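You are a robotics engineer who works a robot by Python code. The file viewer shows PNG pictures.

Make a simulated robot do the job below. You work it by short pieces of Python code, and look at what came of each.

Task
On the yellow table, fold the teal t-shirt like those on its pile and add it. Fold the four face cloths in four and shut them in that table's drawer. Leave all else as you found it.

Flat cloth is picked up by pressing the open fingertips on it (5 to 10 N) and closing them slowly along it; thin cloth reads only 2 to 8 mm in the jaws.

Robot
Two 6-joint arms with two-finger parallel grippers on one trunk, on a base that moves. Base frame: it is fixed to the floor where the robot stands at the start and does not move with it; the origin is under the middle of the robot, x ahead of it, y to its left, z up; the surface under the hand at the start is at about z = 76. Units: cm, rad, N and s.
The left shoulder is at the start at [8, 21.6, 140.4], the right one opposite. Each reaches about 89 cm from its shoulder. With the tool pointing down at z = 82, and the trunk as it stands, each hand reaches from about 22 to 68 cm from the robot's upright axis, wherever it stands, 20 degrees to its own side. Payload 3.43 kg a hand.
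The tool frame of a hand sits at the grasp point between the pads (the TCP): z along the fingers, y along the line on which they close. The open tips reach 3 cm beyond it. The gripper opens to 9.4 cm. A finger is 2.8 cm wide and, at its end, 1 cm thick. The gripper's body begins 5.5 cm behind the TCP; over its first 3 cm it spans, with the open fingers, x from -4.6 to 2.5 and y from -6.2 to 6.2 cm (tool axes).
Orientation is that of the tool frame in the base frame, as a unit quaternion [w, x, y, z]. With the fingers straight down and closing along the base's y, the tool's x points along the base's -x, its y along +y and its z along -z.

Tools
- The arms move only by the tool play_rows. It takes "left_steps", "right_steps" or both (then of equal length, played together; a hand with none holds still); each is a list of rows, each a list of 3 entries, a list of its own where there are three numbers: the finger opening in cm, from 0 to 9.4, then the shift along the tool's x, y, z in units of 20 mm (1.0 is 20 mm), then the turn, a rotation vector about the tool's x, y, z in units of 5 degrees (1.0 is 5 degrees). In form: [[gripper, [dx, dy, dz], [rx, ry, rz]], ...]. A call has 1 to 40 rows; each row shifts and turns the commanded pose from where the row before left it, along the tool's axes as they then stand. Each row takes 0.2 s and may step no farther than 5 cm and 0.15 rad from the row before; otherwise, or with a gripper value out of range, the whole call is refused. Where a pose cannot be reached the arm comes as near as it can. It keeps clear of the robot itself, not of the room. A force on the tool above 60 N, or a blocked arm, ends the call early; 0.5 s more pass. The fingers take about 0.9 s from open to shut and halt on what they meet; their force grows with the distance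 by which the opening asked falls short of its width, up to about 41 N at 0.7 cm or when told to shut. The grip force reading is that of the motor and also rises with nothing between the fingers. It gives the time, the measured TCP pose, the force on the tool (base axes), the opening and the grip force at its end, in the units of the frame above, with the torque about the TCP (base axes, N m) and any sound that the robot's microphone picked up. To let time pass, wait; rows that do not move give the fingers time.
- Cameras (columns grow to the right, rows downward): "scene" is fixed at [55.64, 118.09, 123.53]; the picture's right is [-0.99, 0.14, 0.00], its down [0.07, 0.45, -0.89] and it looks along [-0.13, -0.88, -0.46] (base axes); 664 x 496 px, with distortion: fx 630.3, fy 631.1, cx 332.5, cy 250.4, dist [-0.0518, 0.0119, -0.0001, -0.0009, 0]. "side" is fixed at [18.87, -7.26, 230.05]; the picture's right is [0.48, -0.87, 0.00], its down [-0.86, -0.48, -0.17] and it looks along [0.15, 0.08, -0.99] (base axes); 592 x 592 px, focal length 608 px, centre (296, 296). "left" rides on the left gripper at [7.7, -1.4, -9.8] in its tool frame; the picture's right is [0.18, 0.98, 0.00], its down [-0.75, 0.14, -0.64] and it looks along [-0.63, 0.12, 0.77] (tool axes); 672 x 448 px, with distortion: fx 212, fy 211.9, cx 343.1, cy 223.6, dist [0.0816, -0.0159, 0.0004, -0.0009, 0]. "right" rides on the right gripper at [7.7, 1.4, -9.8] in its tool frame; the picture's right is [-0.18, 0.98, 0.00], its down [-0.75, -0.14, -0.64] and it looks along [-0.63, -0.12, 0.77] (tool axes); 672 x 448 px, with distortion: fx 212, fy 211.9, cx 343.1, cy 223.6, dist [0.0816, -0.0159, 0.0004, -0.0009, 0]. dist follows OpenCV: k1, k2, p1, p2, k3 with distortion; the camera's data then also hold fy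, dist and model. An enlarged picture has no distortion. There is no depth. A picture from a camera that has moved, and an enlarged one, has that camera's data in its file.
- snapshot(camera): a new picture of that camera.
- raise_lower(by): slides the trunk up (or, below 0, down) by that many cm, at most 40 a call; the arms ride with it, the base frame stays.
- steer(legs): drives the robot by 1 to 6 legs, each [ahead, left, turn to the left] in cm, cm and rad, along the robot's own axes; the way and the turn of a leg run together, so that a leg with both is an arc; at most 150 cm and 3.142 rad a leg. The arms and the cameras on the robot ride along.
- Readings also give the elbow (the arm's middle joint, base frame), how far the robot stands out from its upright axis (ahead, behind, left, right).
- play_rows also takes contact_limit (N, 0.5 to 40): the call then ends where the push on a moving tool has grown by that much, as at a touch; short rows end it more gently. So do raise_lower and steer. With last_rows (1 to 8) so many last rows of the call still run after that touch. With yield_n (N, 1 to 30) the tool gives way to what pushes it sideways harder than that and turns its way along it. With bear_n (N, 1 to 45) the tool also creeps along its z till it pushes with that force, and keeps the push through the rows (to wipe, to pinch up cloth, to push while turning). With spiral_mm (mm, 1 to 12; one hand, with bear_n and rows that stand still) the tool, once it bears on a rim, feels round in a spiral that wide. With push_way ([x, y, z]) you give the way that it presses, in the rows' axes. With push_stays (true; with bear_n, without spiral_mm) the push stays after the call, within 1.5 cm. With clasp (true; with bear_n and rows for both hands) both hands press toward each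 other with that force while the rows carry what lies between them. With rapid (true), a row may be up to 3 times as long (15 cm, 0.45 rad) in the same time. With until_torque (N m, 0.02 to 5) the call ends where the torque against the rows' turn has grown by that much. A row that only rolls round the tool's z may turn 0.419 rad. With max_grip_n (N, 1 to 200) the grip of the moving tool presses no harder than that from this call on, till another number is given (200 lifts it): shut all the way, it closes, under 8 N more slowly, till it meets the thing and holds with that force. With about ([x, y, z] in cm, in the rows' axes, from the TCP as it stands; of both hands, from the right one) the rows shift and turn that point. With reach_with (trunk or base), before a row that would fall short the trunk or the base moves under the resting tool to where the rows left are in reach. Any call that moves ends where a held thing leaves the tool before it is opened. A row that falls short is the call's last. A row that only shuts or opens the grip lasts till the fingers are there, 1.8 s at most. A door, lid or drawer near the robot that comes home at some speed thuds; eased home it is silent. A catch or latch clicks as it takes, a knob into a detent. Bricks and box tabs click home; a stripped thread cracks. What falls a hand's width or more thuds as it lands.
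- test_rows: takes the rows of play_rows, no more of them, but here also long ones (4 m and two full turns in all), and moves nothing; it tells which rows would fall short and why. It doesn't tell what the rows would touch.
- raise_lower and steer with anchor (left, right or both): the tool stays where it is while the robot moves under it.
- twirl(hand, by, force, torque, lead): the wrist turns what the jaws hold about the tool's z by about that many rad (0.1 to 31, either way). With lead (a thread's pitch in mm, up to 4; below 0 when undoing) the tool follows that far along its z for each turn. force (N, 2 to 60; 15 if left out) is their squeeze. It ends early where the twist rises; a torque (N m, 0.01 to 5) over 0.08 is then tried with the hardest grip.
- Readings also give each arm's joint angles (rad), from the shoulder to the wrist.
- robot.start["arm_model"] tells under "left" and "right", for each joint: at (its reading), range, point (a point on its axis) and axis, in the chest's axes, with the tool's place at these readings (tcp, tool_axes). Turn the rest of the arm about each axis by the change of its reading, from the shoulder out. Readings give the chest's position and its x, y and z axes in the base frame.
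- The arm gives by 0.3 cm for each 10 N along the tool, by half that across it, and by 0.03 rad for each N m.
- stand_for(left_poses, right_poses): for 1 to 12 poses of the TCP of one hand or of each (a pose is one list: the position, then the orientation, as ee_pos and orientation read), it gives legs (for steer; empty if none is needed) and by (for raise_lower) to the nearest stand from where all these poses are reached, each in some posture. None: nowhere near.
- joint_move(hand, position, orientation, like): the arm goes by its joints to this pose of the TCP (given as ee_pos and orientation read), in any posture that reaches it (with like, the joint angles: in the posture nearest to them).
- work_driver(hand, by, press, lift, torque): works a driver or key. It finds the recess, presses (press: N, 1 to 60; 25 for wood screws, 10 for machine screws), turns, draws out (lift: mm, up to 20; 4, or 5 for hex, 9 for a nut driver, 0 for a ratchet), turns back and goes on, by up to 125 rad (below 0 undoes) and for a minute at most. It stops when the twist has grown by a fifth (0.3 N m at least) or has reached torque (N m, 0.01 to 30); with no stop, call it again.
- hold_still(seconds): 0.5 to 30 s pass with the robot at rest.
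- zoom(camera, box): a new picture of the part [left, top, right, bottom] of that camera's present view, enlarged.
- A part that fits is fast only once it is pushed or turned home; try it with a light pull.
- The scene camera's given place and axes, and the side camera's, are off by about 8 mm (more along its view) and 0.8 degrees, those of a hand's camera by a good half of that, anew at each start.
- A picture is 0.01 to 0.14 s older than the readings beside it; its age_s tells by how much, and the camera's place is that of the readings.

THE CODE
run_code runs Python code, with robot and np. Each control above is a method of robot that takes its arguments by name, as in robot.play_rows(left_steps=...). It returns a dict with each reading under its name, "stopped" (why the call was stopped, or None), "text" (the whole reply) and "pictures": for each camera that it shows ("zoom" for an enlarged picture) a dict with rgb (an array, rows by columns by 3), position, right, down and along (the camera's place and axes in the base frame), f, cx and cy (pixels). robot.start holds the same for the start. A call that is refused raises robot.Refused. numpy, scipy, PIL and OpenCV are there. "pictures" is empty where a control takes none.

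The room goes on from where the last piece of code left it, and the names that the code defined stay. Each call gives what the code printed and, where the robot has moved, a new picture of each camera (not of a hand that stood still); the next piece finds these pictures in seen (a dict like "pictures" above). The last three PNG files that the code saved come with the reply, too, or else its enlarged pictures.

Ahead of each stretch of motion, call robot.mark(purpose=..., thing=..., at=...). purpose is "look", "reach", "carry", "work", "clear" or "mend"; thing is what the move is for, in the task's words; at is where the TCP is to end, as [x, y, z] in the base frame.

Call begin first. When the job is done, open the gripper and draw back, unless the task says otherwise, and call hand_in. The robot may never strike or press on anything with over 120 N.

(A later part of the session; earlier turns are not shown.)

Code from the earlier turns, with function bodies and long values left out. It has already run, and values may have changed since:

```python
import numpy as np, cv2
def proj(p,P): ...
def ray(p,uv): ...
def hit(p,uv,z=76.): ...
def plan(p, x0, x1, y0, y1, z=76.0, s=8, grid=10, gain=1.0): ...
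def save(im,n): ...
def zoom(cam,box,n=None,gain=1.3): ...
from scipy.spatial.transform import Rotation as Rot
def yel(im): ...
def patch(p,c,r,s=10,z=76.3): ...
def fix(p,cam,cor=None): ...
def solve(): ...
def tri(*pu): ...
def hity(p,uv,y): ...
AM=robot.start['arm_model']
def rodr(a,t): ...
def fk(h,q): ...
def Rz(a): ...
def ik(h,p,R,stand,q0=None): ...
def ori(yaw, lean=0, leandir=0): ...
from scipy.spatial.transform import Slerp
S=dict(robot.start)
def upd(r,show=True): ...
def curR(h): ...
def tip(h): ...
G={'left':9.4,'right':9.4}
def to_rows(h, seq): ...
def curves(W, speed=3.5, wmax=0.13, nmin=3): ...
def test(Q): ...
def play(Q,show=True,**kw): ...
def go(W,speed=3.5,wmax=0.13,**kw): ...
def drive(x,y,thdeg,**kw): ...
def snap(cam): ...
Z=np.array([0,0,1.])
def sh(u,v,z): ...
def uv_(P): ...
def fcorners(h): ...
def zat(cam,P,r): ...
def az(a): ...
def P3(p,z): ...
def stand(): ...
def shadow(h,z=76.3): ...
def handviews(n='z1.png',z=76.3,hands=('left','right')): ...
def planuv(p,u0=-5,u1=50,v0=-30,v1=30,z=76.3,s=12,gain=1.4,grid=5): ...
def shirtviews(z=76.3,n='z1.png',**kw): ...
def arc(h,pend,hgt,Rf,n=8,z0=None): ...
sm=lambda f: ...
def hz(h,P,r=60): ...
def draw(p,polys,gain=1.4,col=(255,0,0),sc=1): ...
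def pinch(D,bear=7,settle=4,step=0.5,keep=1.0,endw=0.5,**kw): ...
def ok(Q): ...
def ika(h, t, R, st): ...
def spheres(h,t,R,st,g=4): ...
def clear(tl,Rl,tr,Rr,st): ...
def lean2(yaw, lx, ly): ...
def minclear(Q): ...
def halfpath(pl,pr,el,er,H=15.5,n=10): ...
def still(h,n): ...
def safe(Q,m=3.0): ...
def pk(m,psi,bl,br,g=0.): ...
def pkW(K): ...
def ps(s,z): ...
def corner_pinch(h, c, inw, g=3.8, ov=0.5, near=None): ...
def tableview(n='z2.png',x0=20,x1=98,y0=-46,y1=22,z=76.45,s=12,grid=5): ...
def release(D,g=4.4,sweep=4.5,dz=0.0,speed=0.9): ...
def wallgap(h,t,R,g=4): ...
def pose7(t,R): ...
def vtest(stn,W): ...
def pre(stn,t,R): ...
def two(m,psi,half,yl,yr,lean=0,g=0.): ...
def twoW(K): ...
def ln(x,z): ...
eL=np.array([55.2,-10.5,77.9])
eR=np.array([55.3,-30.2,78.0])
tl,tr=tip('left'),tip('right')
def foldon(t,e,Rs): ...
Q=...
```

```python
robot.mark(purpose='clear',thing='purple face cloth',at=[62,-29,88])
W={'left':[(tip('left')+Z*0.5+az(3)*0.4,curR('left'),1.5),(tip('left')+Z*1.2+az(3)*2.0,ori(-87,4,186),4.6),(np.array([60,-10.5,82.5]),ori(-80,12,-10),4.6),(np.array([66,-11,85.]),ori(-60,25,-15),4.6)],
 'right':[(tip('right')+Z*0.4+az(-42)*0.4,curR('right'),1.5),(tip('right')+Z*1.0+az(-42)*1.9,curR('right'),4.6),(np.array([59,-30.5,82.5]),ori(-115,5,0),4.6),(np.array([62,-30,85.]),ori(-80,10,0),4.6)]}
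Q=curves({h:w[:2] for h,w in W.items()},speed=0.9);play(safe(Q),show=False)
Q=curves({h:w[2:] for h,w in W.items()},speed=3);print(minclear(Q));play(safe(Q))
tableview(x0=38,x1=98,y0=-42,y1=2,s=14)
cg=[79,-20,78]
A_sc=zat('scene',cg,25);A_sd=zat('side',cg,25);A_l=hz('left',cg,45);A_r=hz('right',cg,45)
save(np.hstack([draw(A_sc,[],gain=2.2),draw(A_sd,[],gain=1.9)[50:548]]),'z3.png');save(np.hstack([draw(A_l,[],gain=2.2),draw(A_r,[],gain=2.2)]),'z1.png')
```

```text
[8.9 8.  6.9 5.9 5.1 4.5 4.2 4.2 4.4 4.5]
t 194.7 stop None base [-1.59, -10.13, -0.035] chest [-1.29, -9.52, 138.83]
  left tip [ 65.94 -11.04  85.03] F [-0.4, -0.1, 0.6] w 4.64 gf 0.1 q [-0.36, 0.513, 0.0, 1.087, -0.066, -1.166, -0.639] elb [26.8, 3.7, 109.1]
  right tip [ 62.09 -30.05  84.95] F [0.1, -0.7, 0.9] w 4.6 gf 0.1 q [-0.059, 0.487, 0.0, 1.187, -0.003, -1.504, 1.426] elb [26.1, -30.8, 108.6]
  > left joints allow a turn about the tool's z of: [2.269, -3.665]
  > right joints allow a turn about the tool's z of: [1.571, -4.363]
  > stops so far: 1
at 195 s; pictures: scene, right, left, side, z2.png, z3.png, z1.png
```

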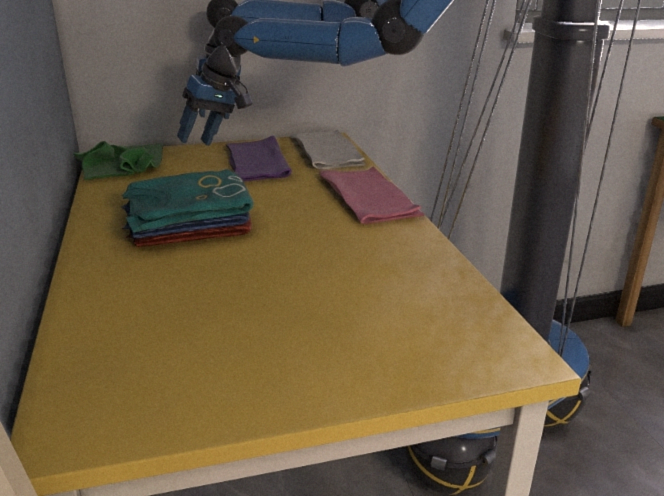

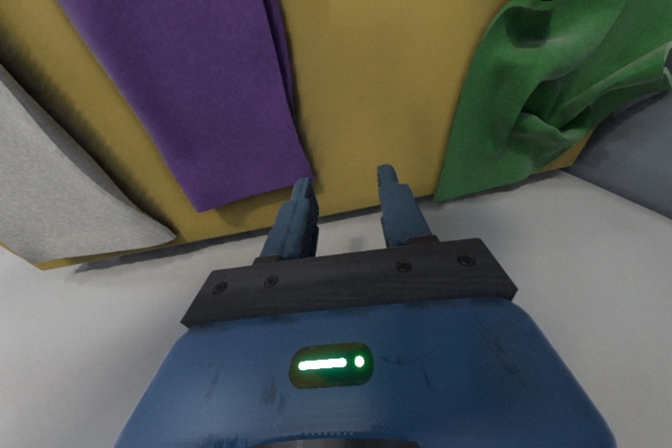

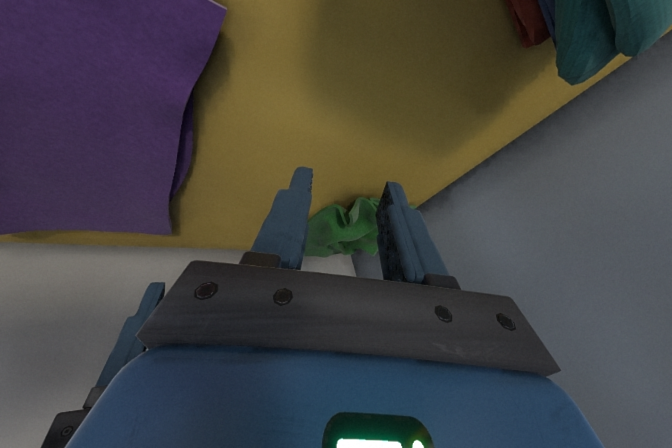

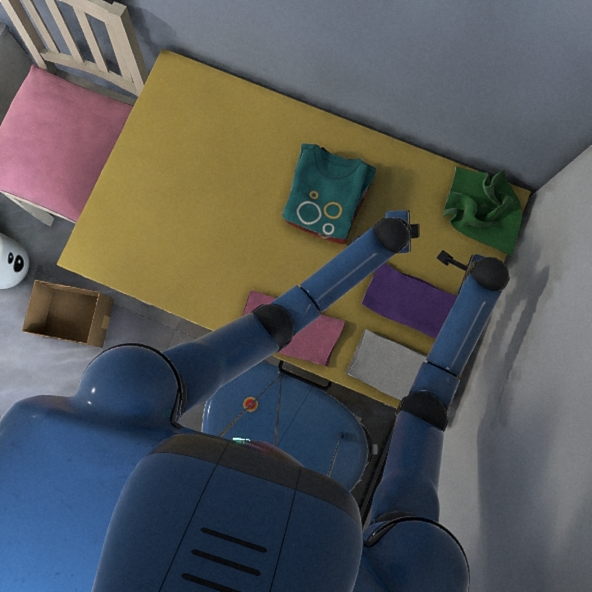

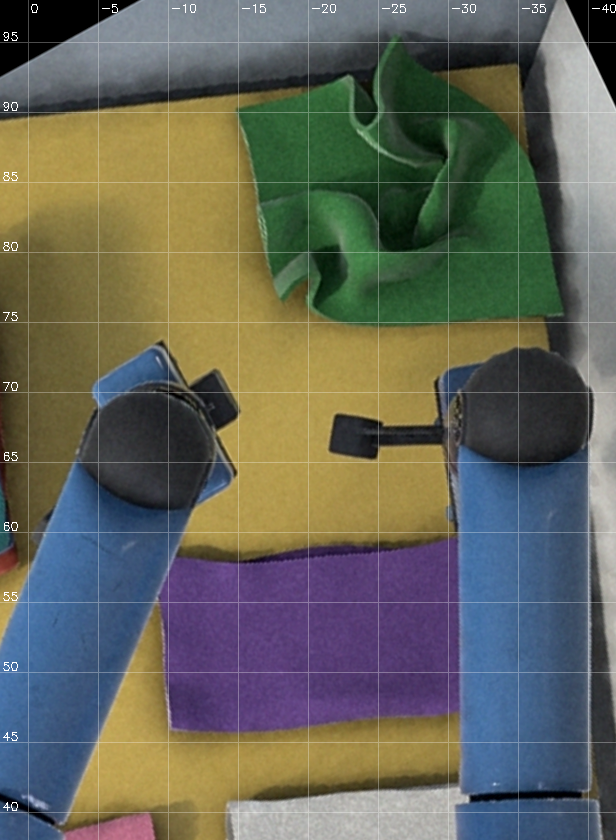

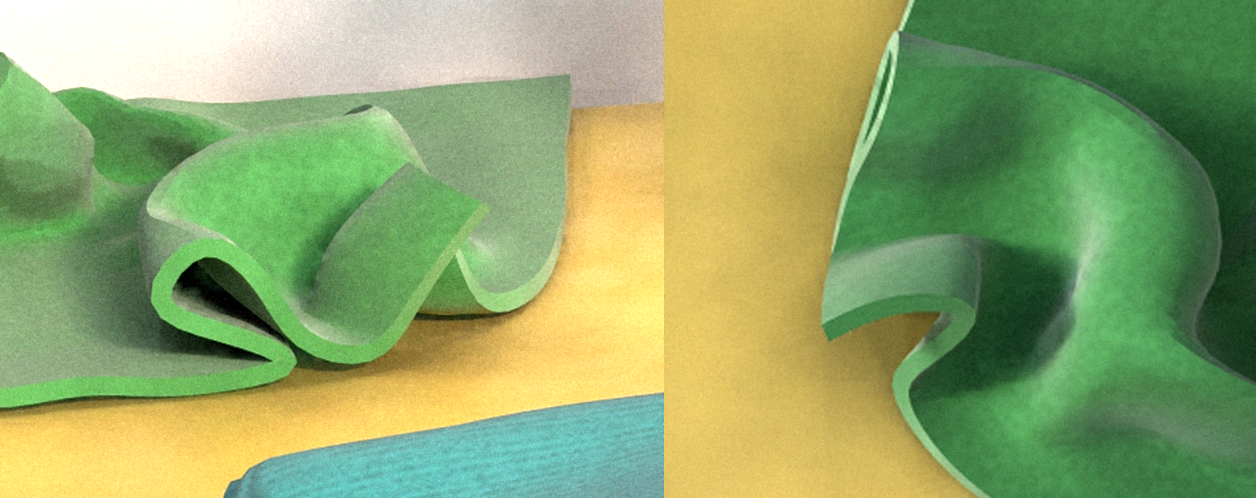

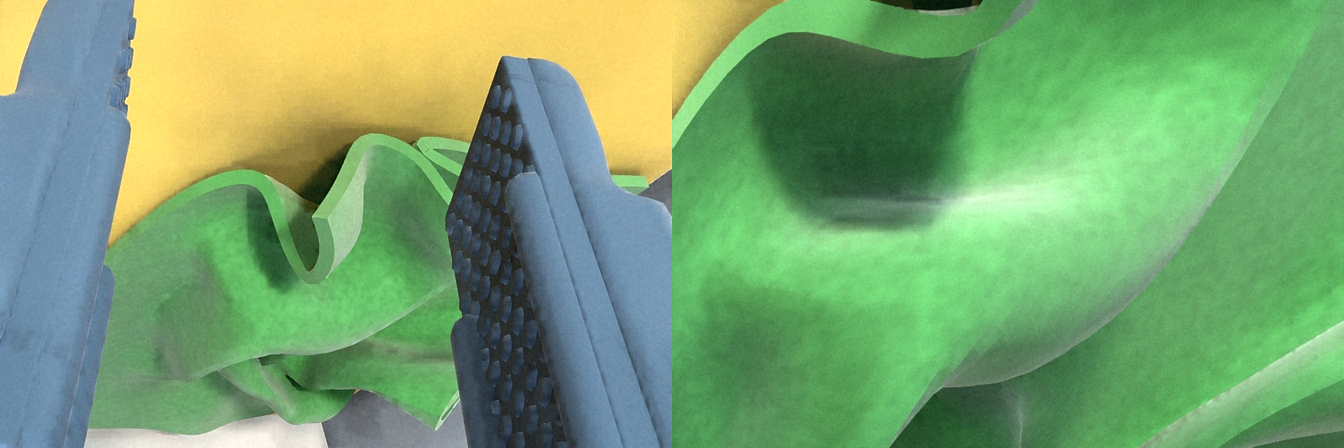

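```python
import time, inspect, datetime
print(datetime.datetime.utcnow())
names=['upd','tip','curR','stand','az','P3','ori','curves','play','ok','safe','minclear','test','to_rows','arc','sm','pinch','release','still','corner_pinch','two','twoW','foldon','drive','pre','vtest','pose7','ik','clear','wallgap','snap','fix','zat','hz','proj','hit','tri','plan','draw','save','handviews','tableview','shadow']
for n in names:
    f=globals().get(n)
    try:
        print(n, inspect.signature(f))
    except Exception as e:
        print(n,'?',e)
print(S.keys())
print(S['text'] if 'text' in S else '')
tableview('tv',15,100,-45,30,76,10)
```

```text
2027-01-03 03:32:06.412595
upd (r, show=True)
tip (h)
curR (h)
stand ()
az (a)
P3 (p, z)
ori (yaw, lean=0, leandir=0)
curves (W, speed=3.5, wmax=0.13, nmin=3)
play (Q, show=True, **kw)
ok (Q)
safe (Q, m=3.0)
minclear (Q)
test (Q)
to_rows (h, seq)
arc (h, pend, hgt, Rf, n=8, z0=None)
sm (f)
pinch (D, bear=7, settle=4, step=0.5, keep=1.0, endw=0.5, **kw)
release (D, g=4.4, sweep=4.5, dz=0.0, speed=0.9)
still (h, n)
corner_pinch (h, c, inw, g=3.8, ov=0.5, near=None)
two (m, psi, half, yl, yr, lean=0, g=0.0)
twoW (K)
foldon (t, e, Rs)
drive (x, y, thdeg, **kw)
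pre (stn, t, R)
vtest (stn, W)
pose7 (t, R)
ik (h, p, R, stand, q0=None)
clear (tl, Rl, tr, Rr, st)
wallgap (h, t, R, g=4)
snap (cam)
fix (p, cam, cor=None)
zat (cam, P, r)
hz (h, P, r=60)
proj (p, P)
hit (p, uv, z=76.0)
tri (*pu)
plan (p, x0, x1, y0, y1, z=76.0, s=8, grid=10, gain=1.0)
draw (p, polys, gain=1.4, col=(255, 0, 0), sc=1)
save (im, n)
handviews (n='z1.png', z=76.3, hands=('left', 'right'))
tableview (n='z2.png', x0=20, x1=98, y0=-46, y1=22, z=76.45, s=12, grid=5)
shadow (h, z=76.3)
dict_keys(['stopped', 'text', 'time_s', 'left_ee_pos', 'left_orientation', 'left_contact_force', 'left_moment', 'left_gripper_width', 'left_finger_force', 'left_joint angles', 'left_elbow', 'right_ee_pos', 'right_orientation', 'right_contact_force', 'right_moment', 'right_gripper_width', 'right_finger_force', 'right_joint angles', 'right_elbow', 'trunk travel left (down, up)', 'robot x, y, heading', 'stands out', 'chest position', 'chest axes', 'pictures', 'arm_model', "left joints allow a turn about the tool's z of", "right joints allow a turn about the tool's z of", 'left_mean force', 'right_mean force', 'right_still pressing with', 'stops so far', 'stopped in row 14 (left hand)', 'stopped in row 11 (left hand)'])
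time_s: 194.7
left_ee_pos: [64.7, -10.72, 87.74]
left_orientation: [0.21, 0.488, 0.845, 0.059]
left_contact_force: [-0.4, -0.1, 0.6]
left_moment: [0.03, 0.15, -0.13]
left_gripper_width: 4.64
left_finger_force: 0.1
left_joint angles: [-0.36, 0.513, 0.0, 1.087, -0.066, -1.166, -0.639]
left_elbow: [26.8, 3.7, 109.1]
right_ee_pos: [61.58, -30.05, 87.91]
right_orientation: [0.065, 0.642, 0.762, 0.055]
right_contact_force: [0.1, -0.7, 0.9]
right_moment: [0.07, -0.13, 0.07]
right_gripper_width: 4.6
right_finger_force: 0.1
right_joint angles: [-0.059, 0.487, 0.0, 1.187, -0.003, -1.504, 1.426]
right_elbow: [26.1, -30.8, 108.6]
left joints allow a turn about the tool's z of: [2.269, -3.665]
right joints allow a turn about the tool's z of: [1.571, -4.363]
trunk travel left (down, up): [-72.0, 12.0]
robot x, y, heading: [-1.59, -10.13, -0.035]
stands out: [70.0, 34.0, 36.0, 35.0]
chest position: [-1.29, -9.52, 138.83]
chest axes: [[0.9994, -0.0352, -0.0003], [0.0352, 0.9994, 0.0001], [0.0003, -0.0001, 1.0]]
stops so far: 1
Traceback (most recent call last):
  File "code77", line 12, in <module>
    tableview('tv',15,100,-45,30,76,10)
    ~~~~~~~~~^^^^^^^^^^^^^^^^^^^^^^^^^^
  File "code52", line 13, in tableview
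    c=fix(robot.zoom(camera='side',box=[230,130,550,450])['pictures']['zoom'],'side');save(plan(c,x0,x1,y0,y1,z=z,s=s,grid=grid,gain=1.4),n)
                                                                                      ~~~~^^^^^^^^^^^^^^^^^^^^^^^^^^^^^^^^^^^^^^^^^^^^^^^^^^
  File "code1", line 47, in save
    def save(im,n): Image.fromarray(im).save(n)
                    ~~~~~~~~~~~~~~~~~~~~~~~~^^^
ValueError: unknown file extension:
at 195 s; pictures: 384_zoom.png
```

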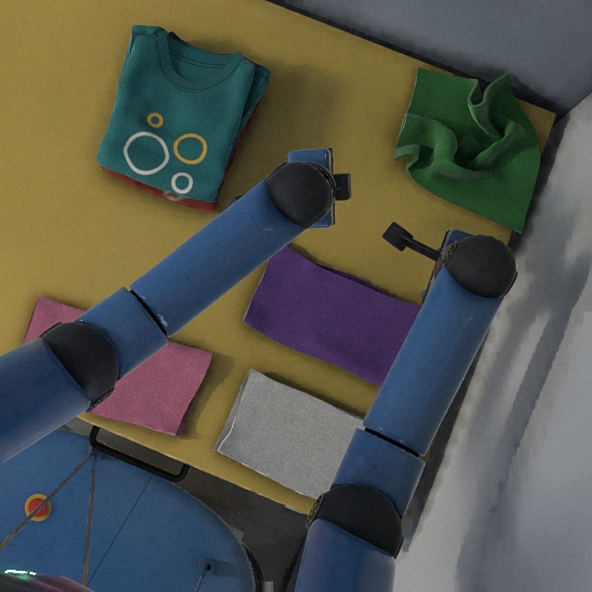

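```python
print(tri((A_sc,(487,207)),(A_sd,(163,383)),(A_l,(322,220))))
save(A_sc['rgb'],'a.png');save(A_sd['rgb'],'b.png');save(A_l['rgb'],'c.png')
```

```text
(array([ 75.31878763, -17.9355458 ,  79.79364203]), [0.27364216754825516, 0.06390919775209015, 0.3013715307025716])
at 195 s; pictures: a.png, b.png, c.png
```

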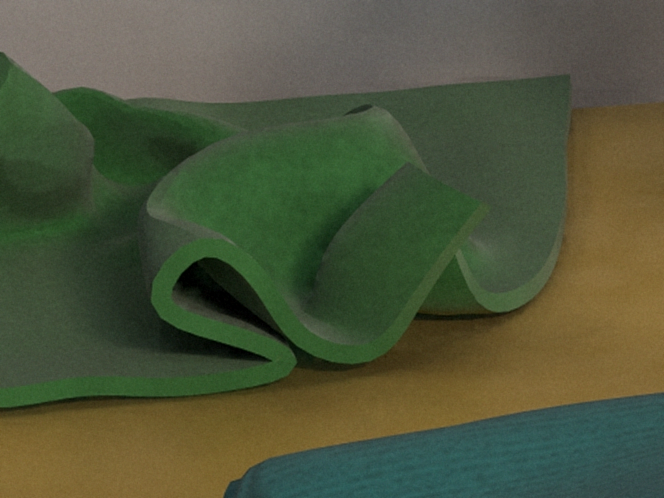

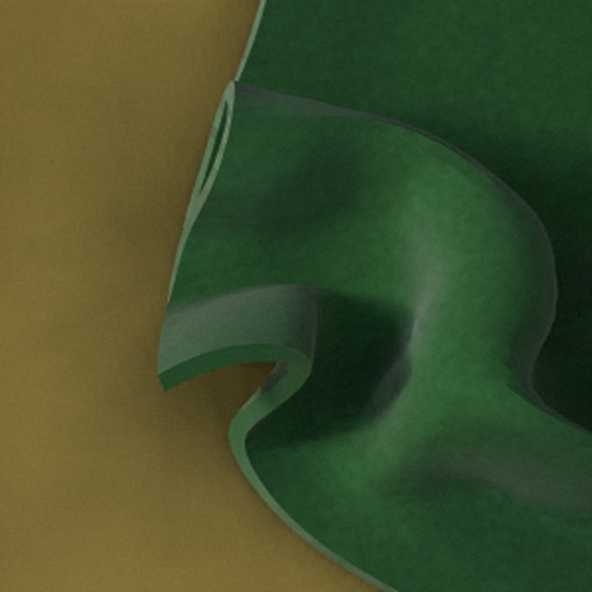

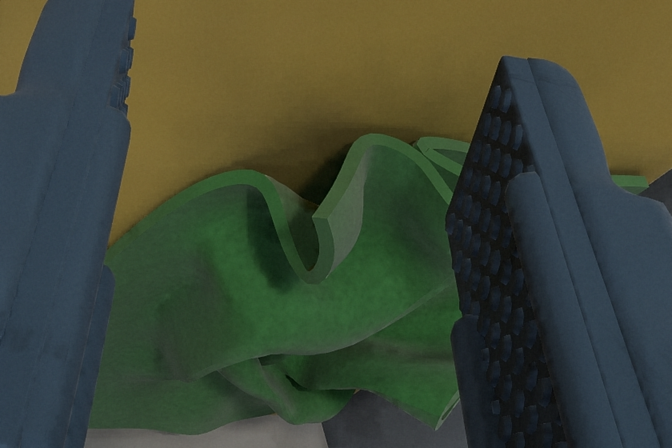

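```python
print('B',tri((A_sc,(408,165)),(A_sd,(300,350)),(A_l,(312,280))))
print('base',tri((A_sc,(378,350)),(A_l,(372,138))))
print('loop near',tri((A_sd,(236,440)),(A_l,(245,175))))
print('loop left',tri((A_sc,(205,245)),(A_sd,(228,90))))
print(stand())
```

```text
B (array([ 77.22366503, -20.19075002,  80.03731234]), [0.17652562536583002, 0.02338148247070286, 0.1580569648700679])
base (array([ 78.04067742, -17.32787106,  76.72730733]), [0.24528124178043056, 0.24528124178042218])
loop near (array([ 75.86980721, -20.21640191,  76.97757308]), [0.10032413915442555, 0.10032413915442671])
loop left (array([ 81.46022733, -16.27041363,  79.64196858]), [0.3630734797641447, 0.3630734797641344])
(-1.29, -9.52, -0.035, 138.83)
at 195 s; pictures: none, as the robot has not moved
```

```python
def frame(f,n,near):
    f=np.array(f,float);f/=np.linalg.norm(f);n=np.array(n,float);n-=f*(n@f);n/=np.linalg.norm(n)
    c=[np.c_[np.cross(s*n,f),s*n,f] for s in(1,-1)]
    return min(c,key=lambda R:Rot.from_matrix(near.T@R).magnitude())
RgL=frame((0.71,-0.03,-0.70),(0.66,0.33,0.67),curR('left'));tgL=np.array([76.75,-18.1,78.5])
print(RgL.round(2),Rot.from_matrix(curR('left').T@RgL).magnitude())
poses=[('left',tgL,RgL),('left',tip('left'),curR('left')),('right',tip('right'),curR('right')),('left',(63,-5,85),ori(-70,30,0)),('right',(70,-26,76.6),ori(-45,15,0)),
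('left',(74,-6.5,101),ori(-90,35,0)),('right',(75,-30,101),ori(-45,35,0)),('left',(61,-6.5,88.7),ori(-90,15,0)),('right',(62,-30,88.7),ori(-45,15,0)),('left',(75,-6.5,77.9),ori(-90,25,0)),('right',(76,-30,77.9),ori(-45,25,0))]
for dz in(-14,-18,-22,-26):
    st=stand();st=(st[0],st[1],st[2],st[3]+dz);print('dz',dz)
    for h,t,R in poses:
        q,e,pts=ik(h,np.array(t)-3*R[:,2],R,st)
        print('  ',h,np.round(t,0),q.round(2),round(e,2),'elb',pts[2].round(0))
print(AM['left']['range'])
```

```text
[[-0.21  0.67  0.71]
 [ 0.94  0.33 -0.03]
 [-0.26  0.66 -0.7 ]] 0.4382832909060699
dz -14
   left [ 77. -18.  78.] [-0.47  0.83  0.61 -0.48 -0.76 -0.5 ] 0.0 elb [ 33.  -2. 103.]
   left [ 66. -11.  85.] [-0.36  0.56  1.44 -0.06 -1.57 -0.67] 0.0 elb [28.  3. 96.]
   right [ 62. -30.  85.] [-0.06  0.56  1.5  -0.   -1.9   1.42] 0.0 elb [ 28. -31.  96.]
   left [63 -5 85] [-0.33  0.4   1.69 -0.18 -1.59 -0.91] 0.0 elb [24.  6. 93.]
   right [ 70. -26.  77.] [-0.13  0.7   0.97 -0.02 -1.42  0.88] 0.0 elb [ 32. -29. 100.]
   left [ 74.  -6. 101.] [-0.3   0.83  1.43 -0.19 -1.67 -1.31] 0.0 elb [ 35.   2. 103.]
   right [ 75 -30 101] [-0.06  0.81  1.45 -0.01 -1.66  0.8 ] 0.0 elb [ 35. -31. 103.]
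   left [61. -6. 89.] [-0.33  0.57  1.61 -0.1  -1.93 -1.25] 0.0 elb [29.  4. 96.]
   right [ 62. -30.  89.] [-0.06  0.55  1.65 -0.01 -1.93  0.81] 0.0 elb [ 28. -31.  96.]
   left [75. -6. 78.] [-0.27  0.8   0.79 -0.14 -1.17 -1.24] 0.0 elb [ 35.   3. 102.]
   right [ 76. -30.  78.] [-0.06  0.79  0.81 -0.01 -1.17  0.81] 0.0 elb [ 34. -31. 102.]
dz -18
   left [ 77. -18.  78.] [-0.47  0.79  0.81 -0.42 -0.9  -0.6 ] 0.0 elb [32. -2. 98.]
   left [ 66. -11.  85.] [-0.36  0.61  1.5  -0.06 -1.67 -0.67] 0.0 elb [29.  3. 93.]
   right [ 62. -30.  85.] [-0.06  0.61  1.56 -0.   -2.    1.42] 0.0 elb [ 30. -31.  93.]
   left [63 -5 85] [-0.33  0.45  1.75 -0.18 -1.7  -0.93] 0.0 elb [25.  5. 90.]
   right [ 70. -26.  77.] [-0.13  0.71  1.09 -0.02 -1.54  0.88] 0.0 elb [ 32. -29.  96.]
   left [ 74.  -6. 101.] [-0.3   0.89  1.44 -0.19 -1.74 -1.33] 0.0 elb [ 36.   2. 101.]
   right [ 75 -30 101] [-0.06  0.88  1.46 -0.01 -1.73  0.8 ] 0.0 elb [ 36. -31. 101.]
   left [61. -6. 89.] [-0.33  0.62  1.64 -0.1  -2.01 -1.26] 0.51 elb [30.  3. 94.]
   right [ 62. -30.  89.] [-0.06  0.6   1.68 -0.01 -2.01  0.81] 0.59 elb [ 29. -31.  93.]
   left [75. -6. 78.] [-0.27  0.8   0.92 -0.13 -1.3  -1.26] 0.0 elb [35.  3. 98.]
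   right [ 76. -30.  78.] [-0.06  0.78  0.95 -0.01 -1.29  0.81] 0.0 elb [ 34. -31.  98.]
dz -22
   left [ 77. -18.  78.] [-0.47  0.78  0.94 -0.38 -1.02 -0.66] 0.0 elb [32. -2. 94.]
   left [ 66. -11.  85.] [-0.36  0.66  1.55 -0.06 -1.77 -0.68] 0.0 elb [31.  2. 90.]
   right [ 62. -30.  85.] [-0.06  0.66  1.56 -0.   -2.01  1.42] 2.2 elb [ 31. -31.  90.]
   left [63 -5 85] [-0.33  0.5   1.8  -0.18 -1.8  -0.94] 0.0 elb [27.  4. 87.]
   right [ 70. -26.  77.] [-0.13  0.73  1.17 -0.02 -1.64  0.87] 0.0 elb [ 33. -29.  92.]
   left [ 74.  -6. 101.] [-0.3   0.97  1.43 -0.19 -1.81 -1.34] 0.0 elb [38.  1. 99.]
   right [ 75 -30 101] [-0.06  0.96  1.46 -0.01 -1.8   0.8 ] 0.0 elb [ 38. -31.  99.]
   left [61. -6. 89.] [-0.33  0.67  1.64 -0.11 -2.01 -1.27] 2.85 elb [31.  3. 91.]
   right [ 62. -30.  89.] [-0.06  0.65  1.68 -0.01 -2.01  0.81] 2.95 elb [ 31. -31.  90.]
   left [75. -6. 78.] [-0.27  0.81  1.02 -0.13 -1.42 -1.27] 0.0 elb [35.  3. 95.]
   right [ 76. -30.  78.] [-0.06  0.8   1.04 -0.01 -1.41  0.81] 0.0 elb [ 34. -31.  94.]
dz -26
   left [ 77. -18.  78.] [-0.47  0.8   1.04 -0.36 -1.13 -0.71] 0.0 elb [32. -2. 90.]
   left [ 66. -11.  85.] [-0.36  0.72  1.58 -0.06 -1.86 -0.69] 0.0 elb [32.  2. 88.]
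   right [ 62. -30.  85.] [-0.06  0.71  1.55 -0.   -2.01  1.42] 4.54 elb [ 32. -31.  88.]
   left [63 -5 85] [-0.33  0.57  1.83 -0.19 -1.9  -0.96] 0.0 elb [29.  4. 84.]
   right [ 70. -26.  77.] [-0.13  0.77  1.23 -0.02 -1.74  0.87] 0.0 elb [ 34. -29.  89.]
   left [ 74.  -6. 101.] [-0.3   1.05  1.41 -0.2  -1.87 -1.35] 0.0 elb [39.  1. 98.]
   right [ 75 -30 101] [-0.06  1.04  1.44 -0.01 -1.86  0.8 ] 0.0 elb [ 39. -31.  98.]
   left [61. -6. 89.] [-0.33  0.73  1.63 -0.12 -2.01 -1.27] 5.08 elb [32.  2. 88.]
   right [ 62. -30.  89.] [-0.06  0.7   1.67 -0.01 -2.01  0.81] 5.21 elb [ 32. -31.  88.]
   left [75. -6. 78.] [-0.27  0.84  1.09 -0.13 -1.52 -1.28] 0.0 elb [36.  3. 91.]
   right [ 76. -30.  78.] [-0.06  0.83  1.11 -0.01 -1.51  0.81] 0.0 elb [ 35. -31.  91.]
[[-1.8675, 1.8675], [-1.15192, 2.16421], [0.0, 0.0], [0.03491, 2.56563], [-2.86234, 2.86234], [-2.00713, 2.00713], [-3.00197, 3.00197]]
at 195 s; pictures: none, as the robot has not moved
```

```python
st=stand();st=(st[0],st[1],st[2],st[3]-14)
fL=RgL[:,2]
for tr,Rr in [(tip('right'),curR('right')),((64,-31,85),ori(-45,15,0)),((66,-31,85),ori(-45,15,0)),((68,-31,86),ori(-45,15,0)),((64,-31,88),ori(-30,15,0)),((64,-31,85),ori(-20,15,0))]:
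    tr=np.array(tr,float)
    print(tr,[round(clear(t,RgL,tr,Rr,st)[0],1) for t in(tgL-5*fL,tgL)],round(wallgap('right',tr,Rr),1))
```

```text
[ 62.08901048 -30.04892006  84.95349748] [np.float64(-1.8), np.float64(-1.3)] 5.2
[ 64. -31.  85.] [np.float64(0.4), np.float64(1.5)] 4.2
[ 66. -31.  85.] [np.float64(0.2), np.float64(0.7)] 4.0
[ 68. -31.  86.] [np.float64(0.4), np.float64(0.6)] 3.7
[ 64. -31.  88.] [np.float64(2.0), np.float64(4.1)] 3.5
[ 64. -31.  85.] [np.float64(3.1), np.float64(3.3)] 3.2
at 195 s; pictures: none, as the robot has not moved
```

```python
robot.mark(purpose='reach',thing='green face cloth',at=(tgL-3*fL).tolist())
upd(robot.raise_lower(by=-14,anchor='both'))
tR=np.array([63.5,-31,88.]);RR=ori(-25,15,0)
Q=curves({'left':[((69.5,-14.2,84),Slerp([0,1],Rot.from_matrix([curR('left'),RgL]))(0.5).as_matrix(),3.6),(tgL-4.2*fL,RgL,2.8)],
 'right':[((63,-30.8,87),ori(-40,14,0),4.2),(tR,RR,3.8)]})
print(minclear(Q));play(safe(Q))
A_sc=zat('scene',tgL+np.array([-1,0,1]),42);A_sd=zat('side',tgL,50);A_l=hz('left',tgL,70)
def fing(h,t=None,R=None,g=None,L=4):
    t=tip(h) if t is None else t;R=curR(h) if R is None else R;g=G[h] if g is None else g;out=[]
    for s in(1,-1):
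        c=t+s*g/2*R[:,1];out.append([c-1.1*R[:,0]-L*R[:,2],c-1.1*R[:,0],c+1.1*R[:,0],c+1.1*R[:,0]-L*R[:,2]])
    return out
for p,n in((A_sc,'a.png'),(A_sd,'b.png'),(A_l,'c.png')): save(draw(p,fing('left',tgL,RgL)),n)
```

```text
t 197.3 stop None base [-1.59, -10.13, -0.035] chest [-1.29, -9.51, 124.92]
  left tip [ 65.93 -11.    85.09] F [1.1, -0.6, 0.8] w 4.64 gf 0.1 q [-0.36, 0.564, 0.0, 1.445, -0.061, -1.573, -0.667] elb [28.2, 3.1, 96.3]
  right tip [ 62.1  -30.06  85.08] F [0.2, -0.8, 0.5] w 4.6 gf 0.2 q [-0.059, 0.565, 0.0, 1.506, -0.003, -1.901, 1.426] elb [28.4, -30.8, 96.3]
  > stops so far: 1
[4.5 4.7 5.  5.3 5.3 5.3 5.2 4.  3.2 3.1]
t 199.7 stop None base [-1.59, -10.13, -0.035] chest [-1.3, -9.51, 124.92]
  left tip [ 73.76 -18.01  81.42] F [0.8, 1.0, 0.6] w 2.84 gf 0.1 q [-0.494, 0.674, 0.0, 0.984, -0.41, -0.967, -0.606] elb [29.4, -1.1, 98.9]
  right tip [ 63.47 -30.98  87.91] F [0.6, -1.9, 0.5] w 3.78 gf 0.0 q [-0.042, 0.574, 0.0, 1.569, -0.002, -1.883, 0.44] elb [28.71, -31.2, 96.5]
  > left joints allow a turn about the tool's z of: [2.269, -3.491]
  > right joints allow a turn about the tool's z of: [2.443, -3.316]
  > stops so far: 1
at 200 s; pictures: scene, right, left, side, a.png, b.png, c.png
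```

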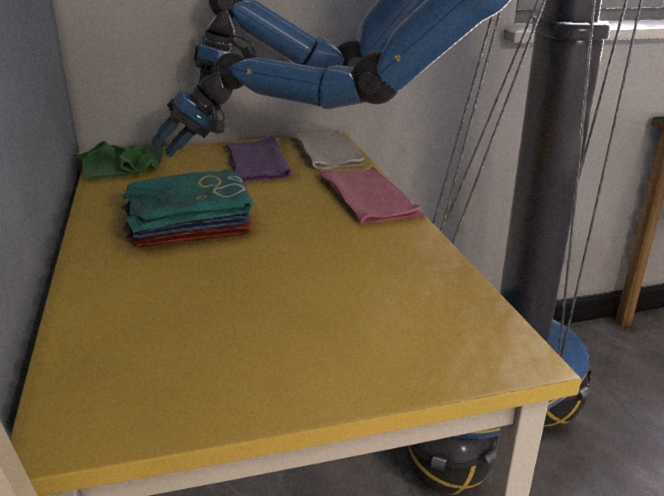

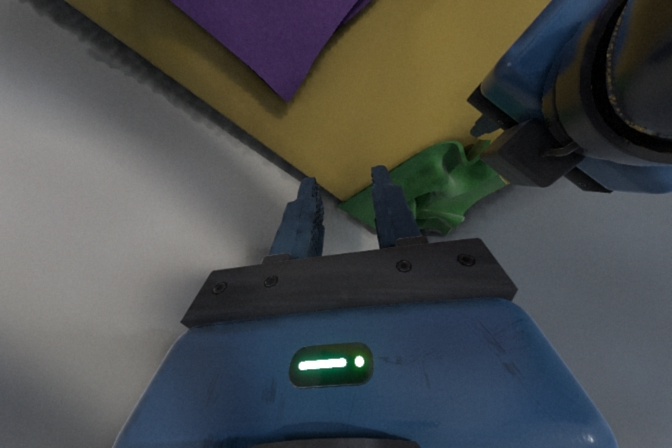

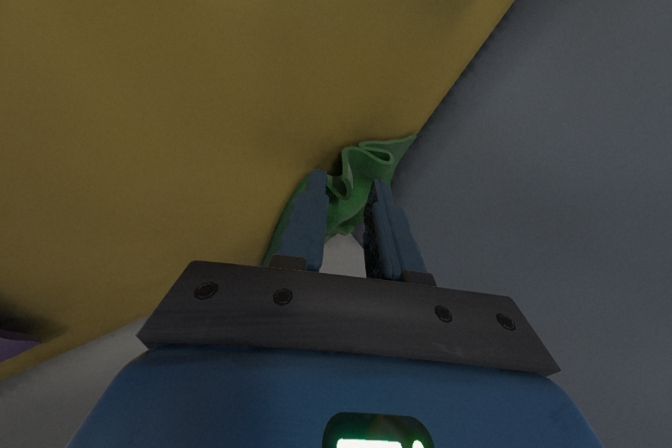

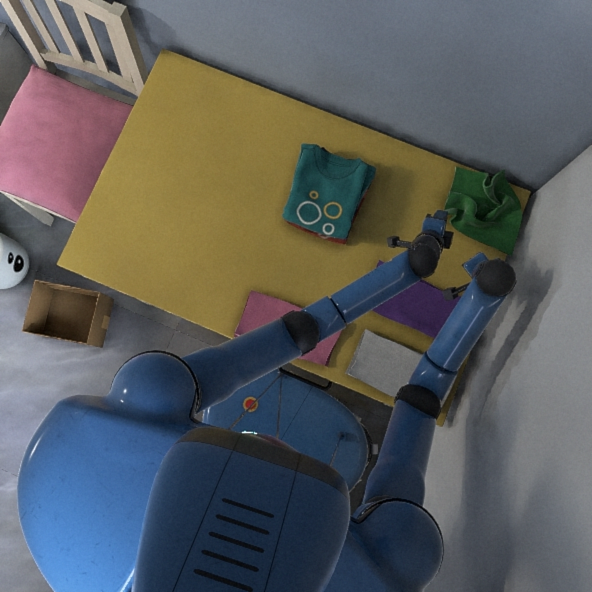

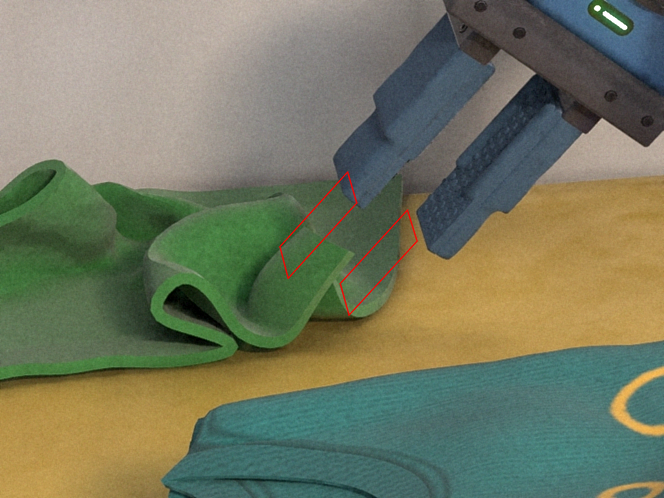

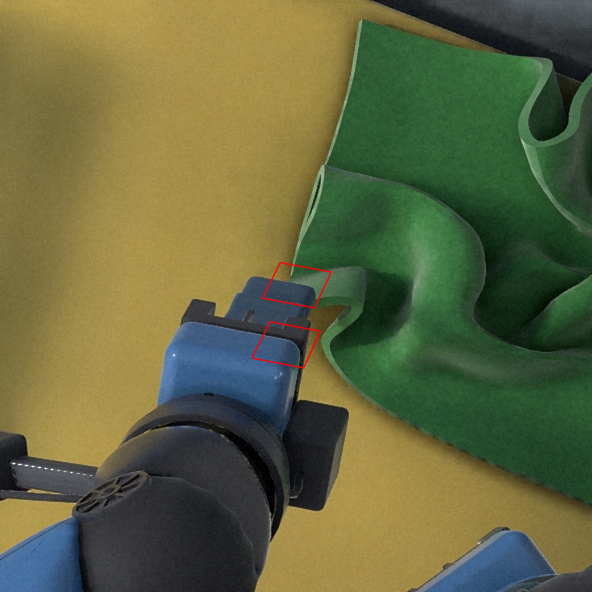

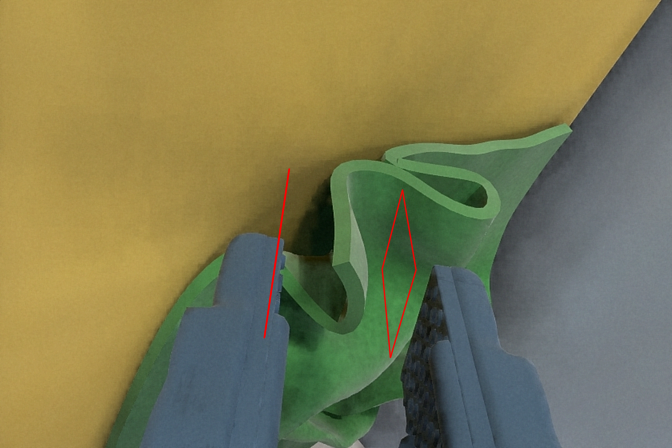

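```python
tg=tgL+0.2*fL+np.array([0,-0.2,0])
robot.mark(purpose='reach',thing='green face cloth',at=(tg-3*fL).tolist())
Q=curves({'left':[(tg,RgL,2.8)]},speed=1.6)
Q['left']+= [(tg,RgL,0.)]*2
print(minclear(Q));play(ok(Q))
save(hz('left',tg,70)['rgb'],'c.png');save(zat('scene',tg+np.array([-1,0,1]),42)['rgb'],'a.png')
```

```text
[3.3 3.7 3.8 3.8 3.8 3.8 3.8]
t 201.8 stop None base [-1.59, -10.13, -0.035] chest [-1.3, -9.52, 124.92]
  left tip [ 76.89 -18.28  78.38] F [0.6, 0.6, 1.3] w 0.26 gf 41.6 q [-0.471, 0.843, 0.0, 0.569, -0.485, -0.737, -0.49] elb [33.3, -2.6, 103.6]
  right tip [ 63.47 -30.99  87.9 ] F [0.6, -1.9, 0.5] w 3.78 gf 0.0 q [-0.042, 0.574, 0.0, 1.569, -0.002, -1.883, 0.442] elb [28.71, -31.2, 96.5]
  > left joints allow a turn about the tool's z of: [2.443, -3.491]
  > stops so far: 1
at 202 s; pictures: scene, left, side, c.png, a.png
```

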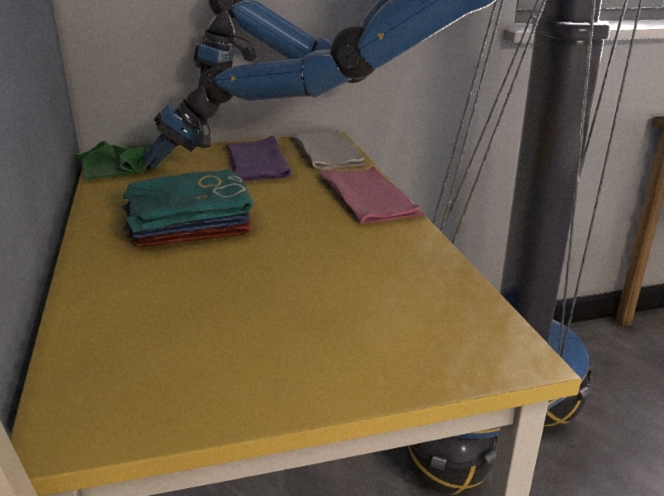

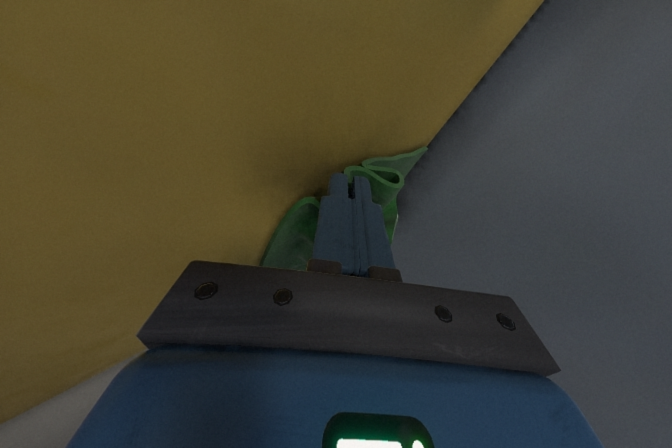

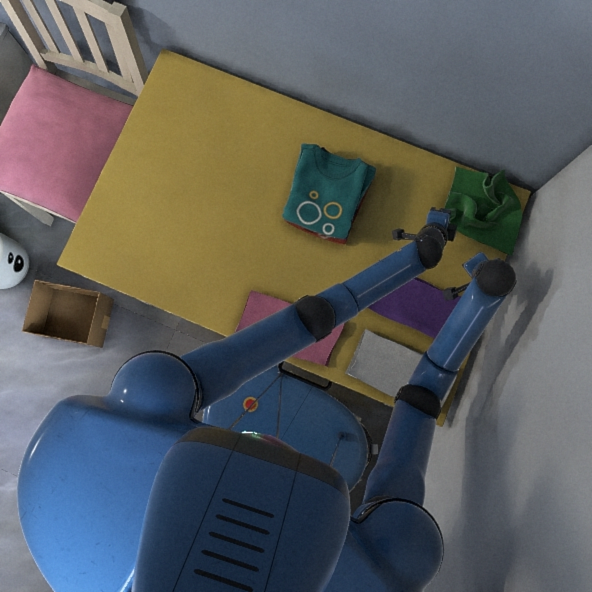

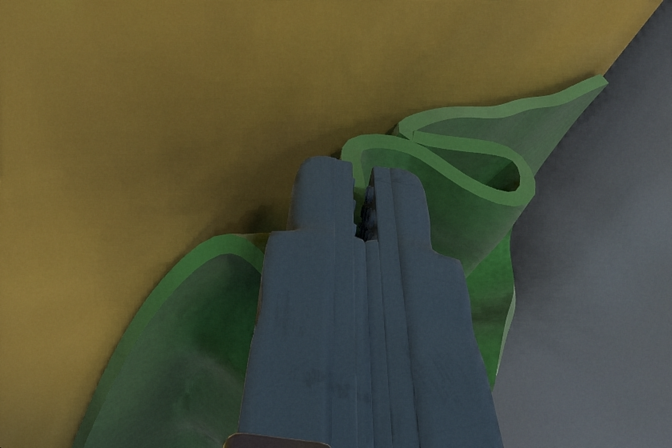

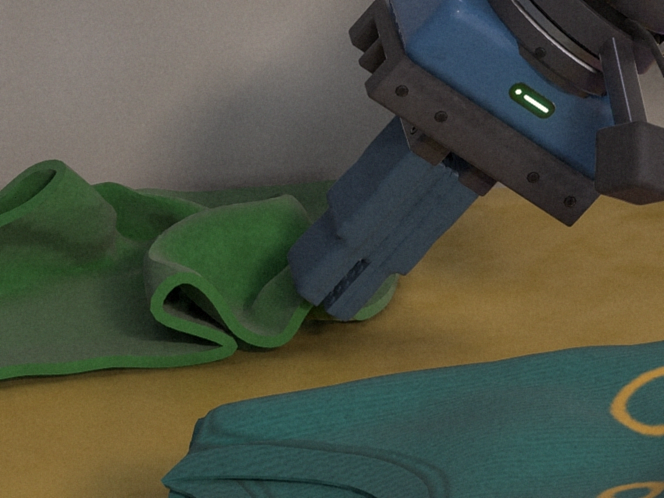

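```python
tl=np.array([63.5,-5.5,82.5]);RL=ori(-72,38,-10)
robot.mark(purpose='work',thing='green face cloth',at=(tl-3*RL[:,2]).tolist())
Q=curves({'left':[((72,-14,81.5),Slerp([0,1],Rot.from_matrix([curR('left'),RL]))(0.4).as_matrix(),0.),(tl,RL,0.)]},speed=2.4)
print(minclear(Q));play(safe(Q))
tableview('a.png',50,98,-44,6,76.3,14)
save(zat('scene',np.array([73,-20,78]),80)['rgb'],'b.png')
save(hz('right',np.array([70,-26,76.3]),100)['rgb'],'c.png')
```

```text
[ 4.2  5.2  6.   7.   8.3  9.8 11.3 12.8 14.2 14.9 15.3]
t 204.4 stop None base [-1.59, -10.13, -0.035] chest [-1.3, -9.51, 124.92]
  left tip [63.45 -5.54 82.45] F [2.3, -1.6, -0.3] w 0.26 gf 41.3 q [-0.307, 0.288, 0.0, 1.709, -0.11, -1.34, -0.92] elb [20.5, 7.1, 91.2]
  right tip [ 63.47 -30.98  87.89] F [0.5, -1.9, 0.5] w 3.78 gf 0.1 q [-0.042, 0.574, 0.0, 1.569, -0.002, -1.883, 0.442] elb [28.71, -31.2, 96.5]
  > left joints allow a turn about the tool's z of: [2.094, -3.84]
  > stops so far: 1
at 205 s; pictures: scene, left, side, a.png, b.png, c.png
```

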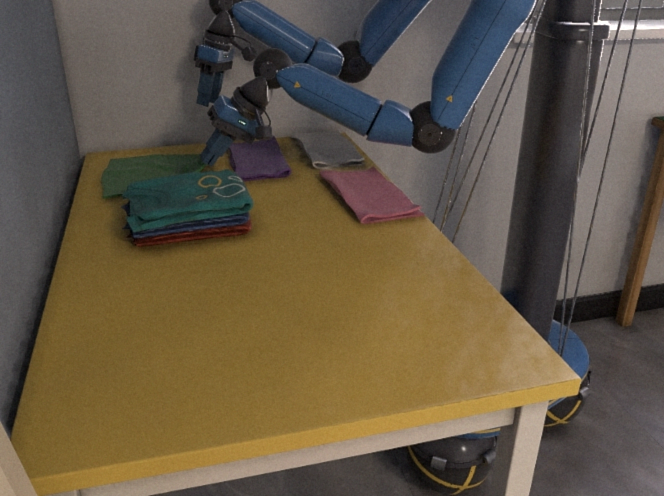

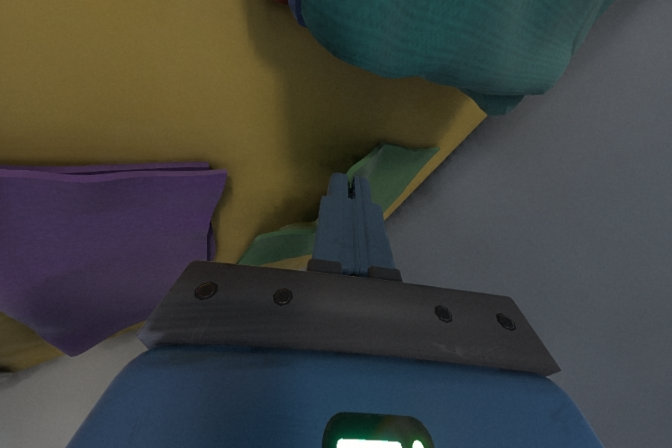

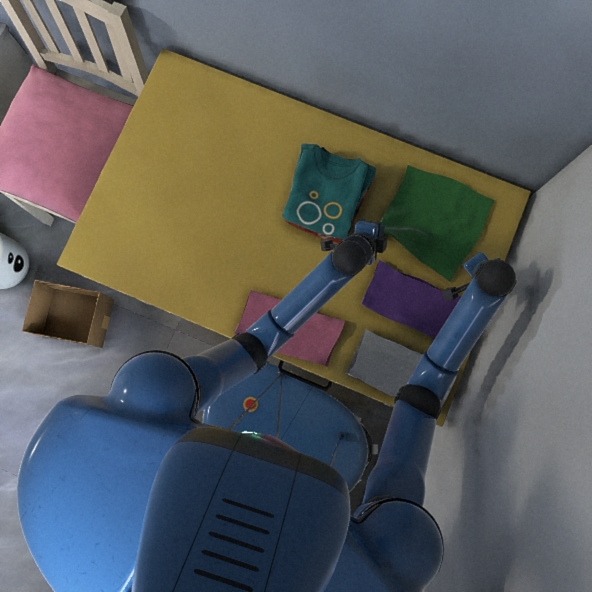

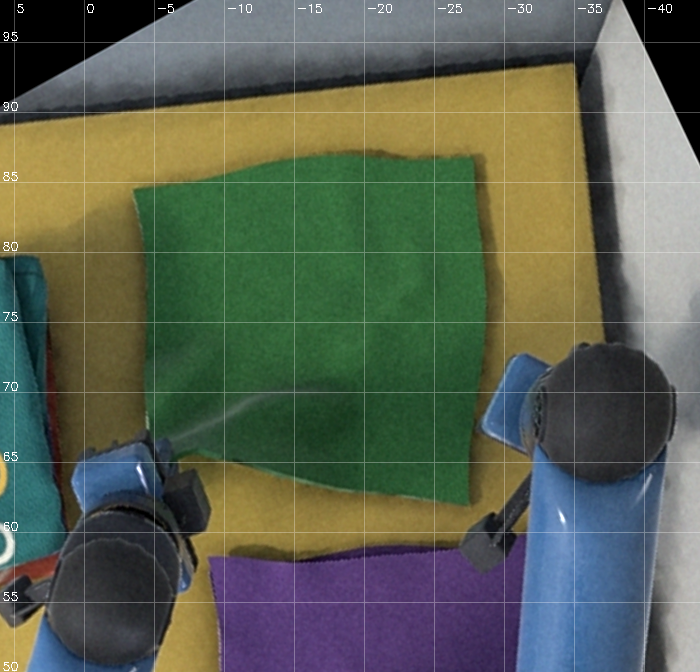

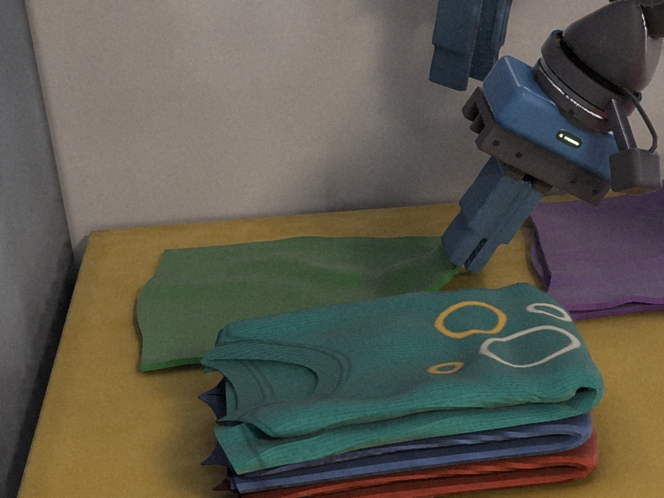

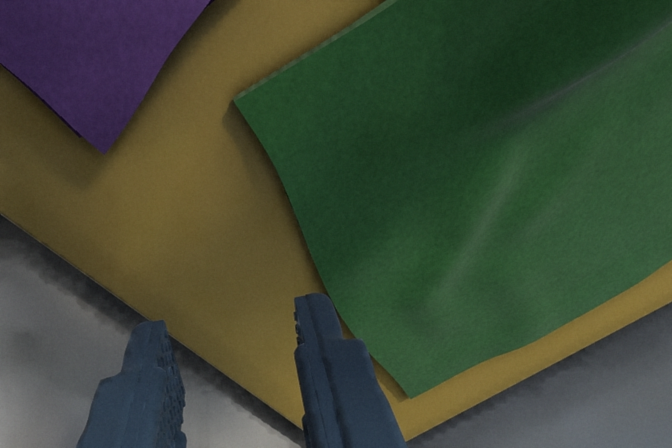

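```python
pr=hz('right',np.array([62.1,-27.5,76.3]),40);ps=zat('side',np.array([64,-25,76.3]),30);pc=zat('scene',np.array([62.1,-27.5,76.3]),42)
save(draw(pr,[[np.array([62.1,-27.5,76.3]),np.array([62.1,-27.5,77.3])]]),'a.png');save(ps['rgb'],'b.png');save(draw(pc,[[np.array([62.1,-27.5,76.3]),np.array([62.1,-27.5,77.3])]]),'c.png')
```

```text
at 205 s; pictures: a.png, b.png, c.png
```

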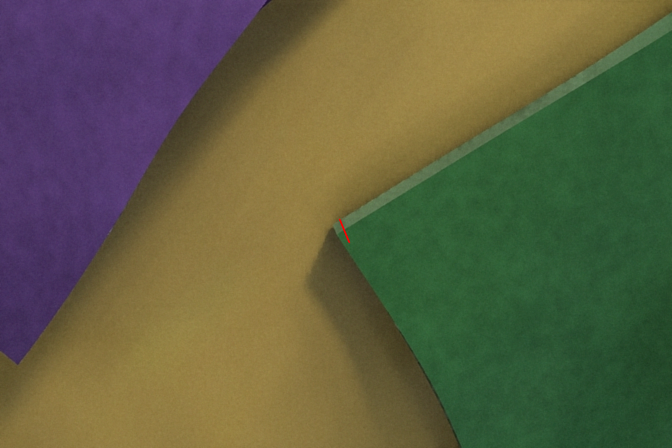

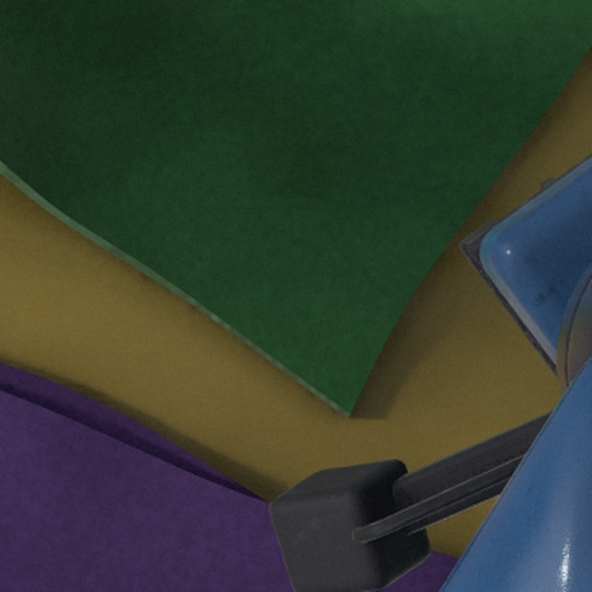

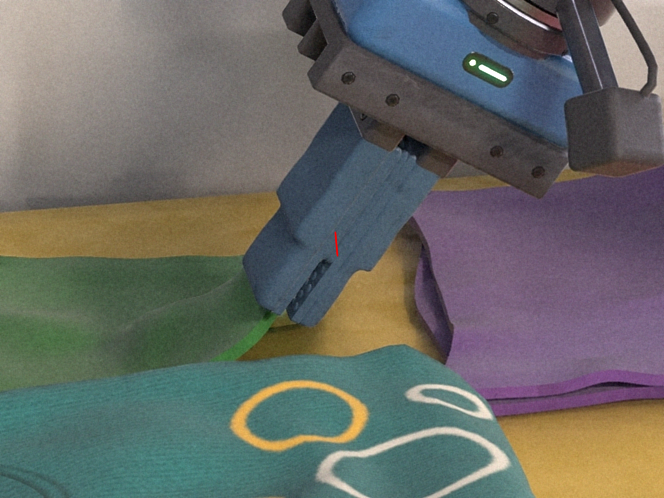

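```python
c,res=tri((pr,(338,235)),(ps,(349,412)));print(c,res,hit(pr,(338,235),77.0),hit(ps,(349,412),77.0))
ctr,yw=corner_pinch('right',(61.9,-27.5),42,g=3.8,ov=0.8,near=-40);RR=ori(yw)
t=P3(ctr,76.6)
robot.mark(purpose='reach',thing='green face cloth',at=(t+3*Z).tolist())
Q=curves({'right':[(P3(ctr,80.0),RR,3.8),(t,RR,3.8)]},speed=2.6)
print(minclear(Q),wallgap('right',t,RR));play(safe(Q),show=False)
pinch({'right':az(42)},bear=7)
save(hz('right',t,70)['rgb'],'c.png')
```

```text
[ 61.68992202 -27.44606295  77.62729305] [0.14847846257546576, 0.1484784625754543] [ 62.02452924 -27.60316652  77.        ] [ 61.77013328 -27.40863573  77.        ]
[14.  11.4  8.5  6.7  6.3  6.3  6.4] 9.331055783978975
t 209.2 stop None base [-1.59, -10.13, -0.035] chest [-1.35, -9.52, 124.92]
  left tip [63.4  -5.57 82.49] F [1.6, -0.1, -0.7] w 0.26 gf 41.0 q [-0.307, 0.288, 0.0, 1.709, -0.11, -1.342, -0.92] elb [20.5, 7.1, 91.2]
  right tip [ 65.15 -24.64  76.39] F [-0.9, -3.0, 6.4] w 0.44 gf 41.1 q [-0.148, 0.757, 0.0, 0.89, -0.002, -1.644, 0.953] elb [33.3, -28.2, 101.2]
  > right joints allow a turn about the tool's z of: [1.92, -3.84]
  > stops so far: 1
at 209 s; pictures: scene, right, side, c.png
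```

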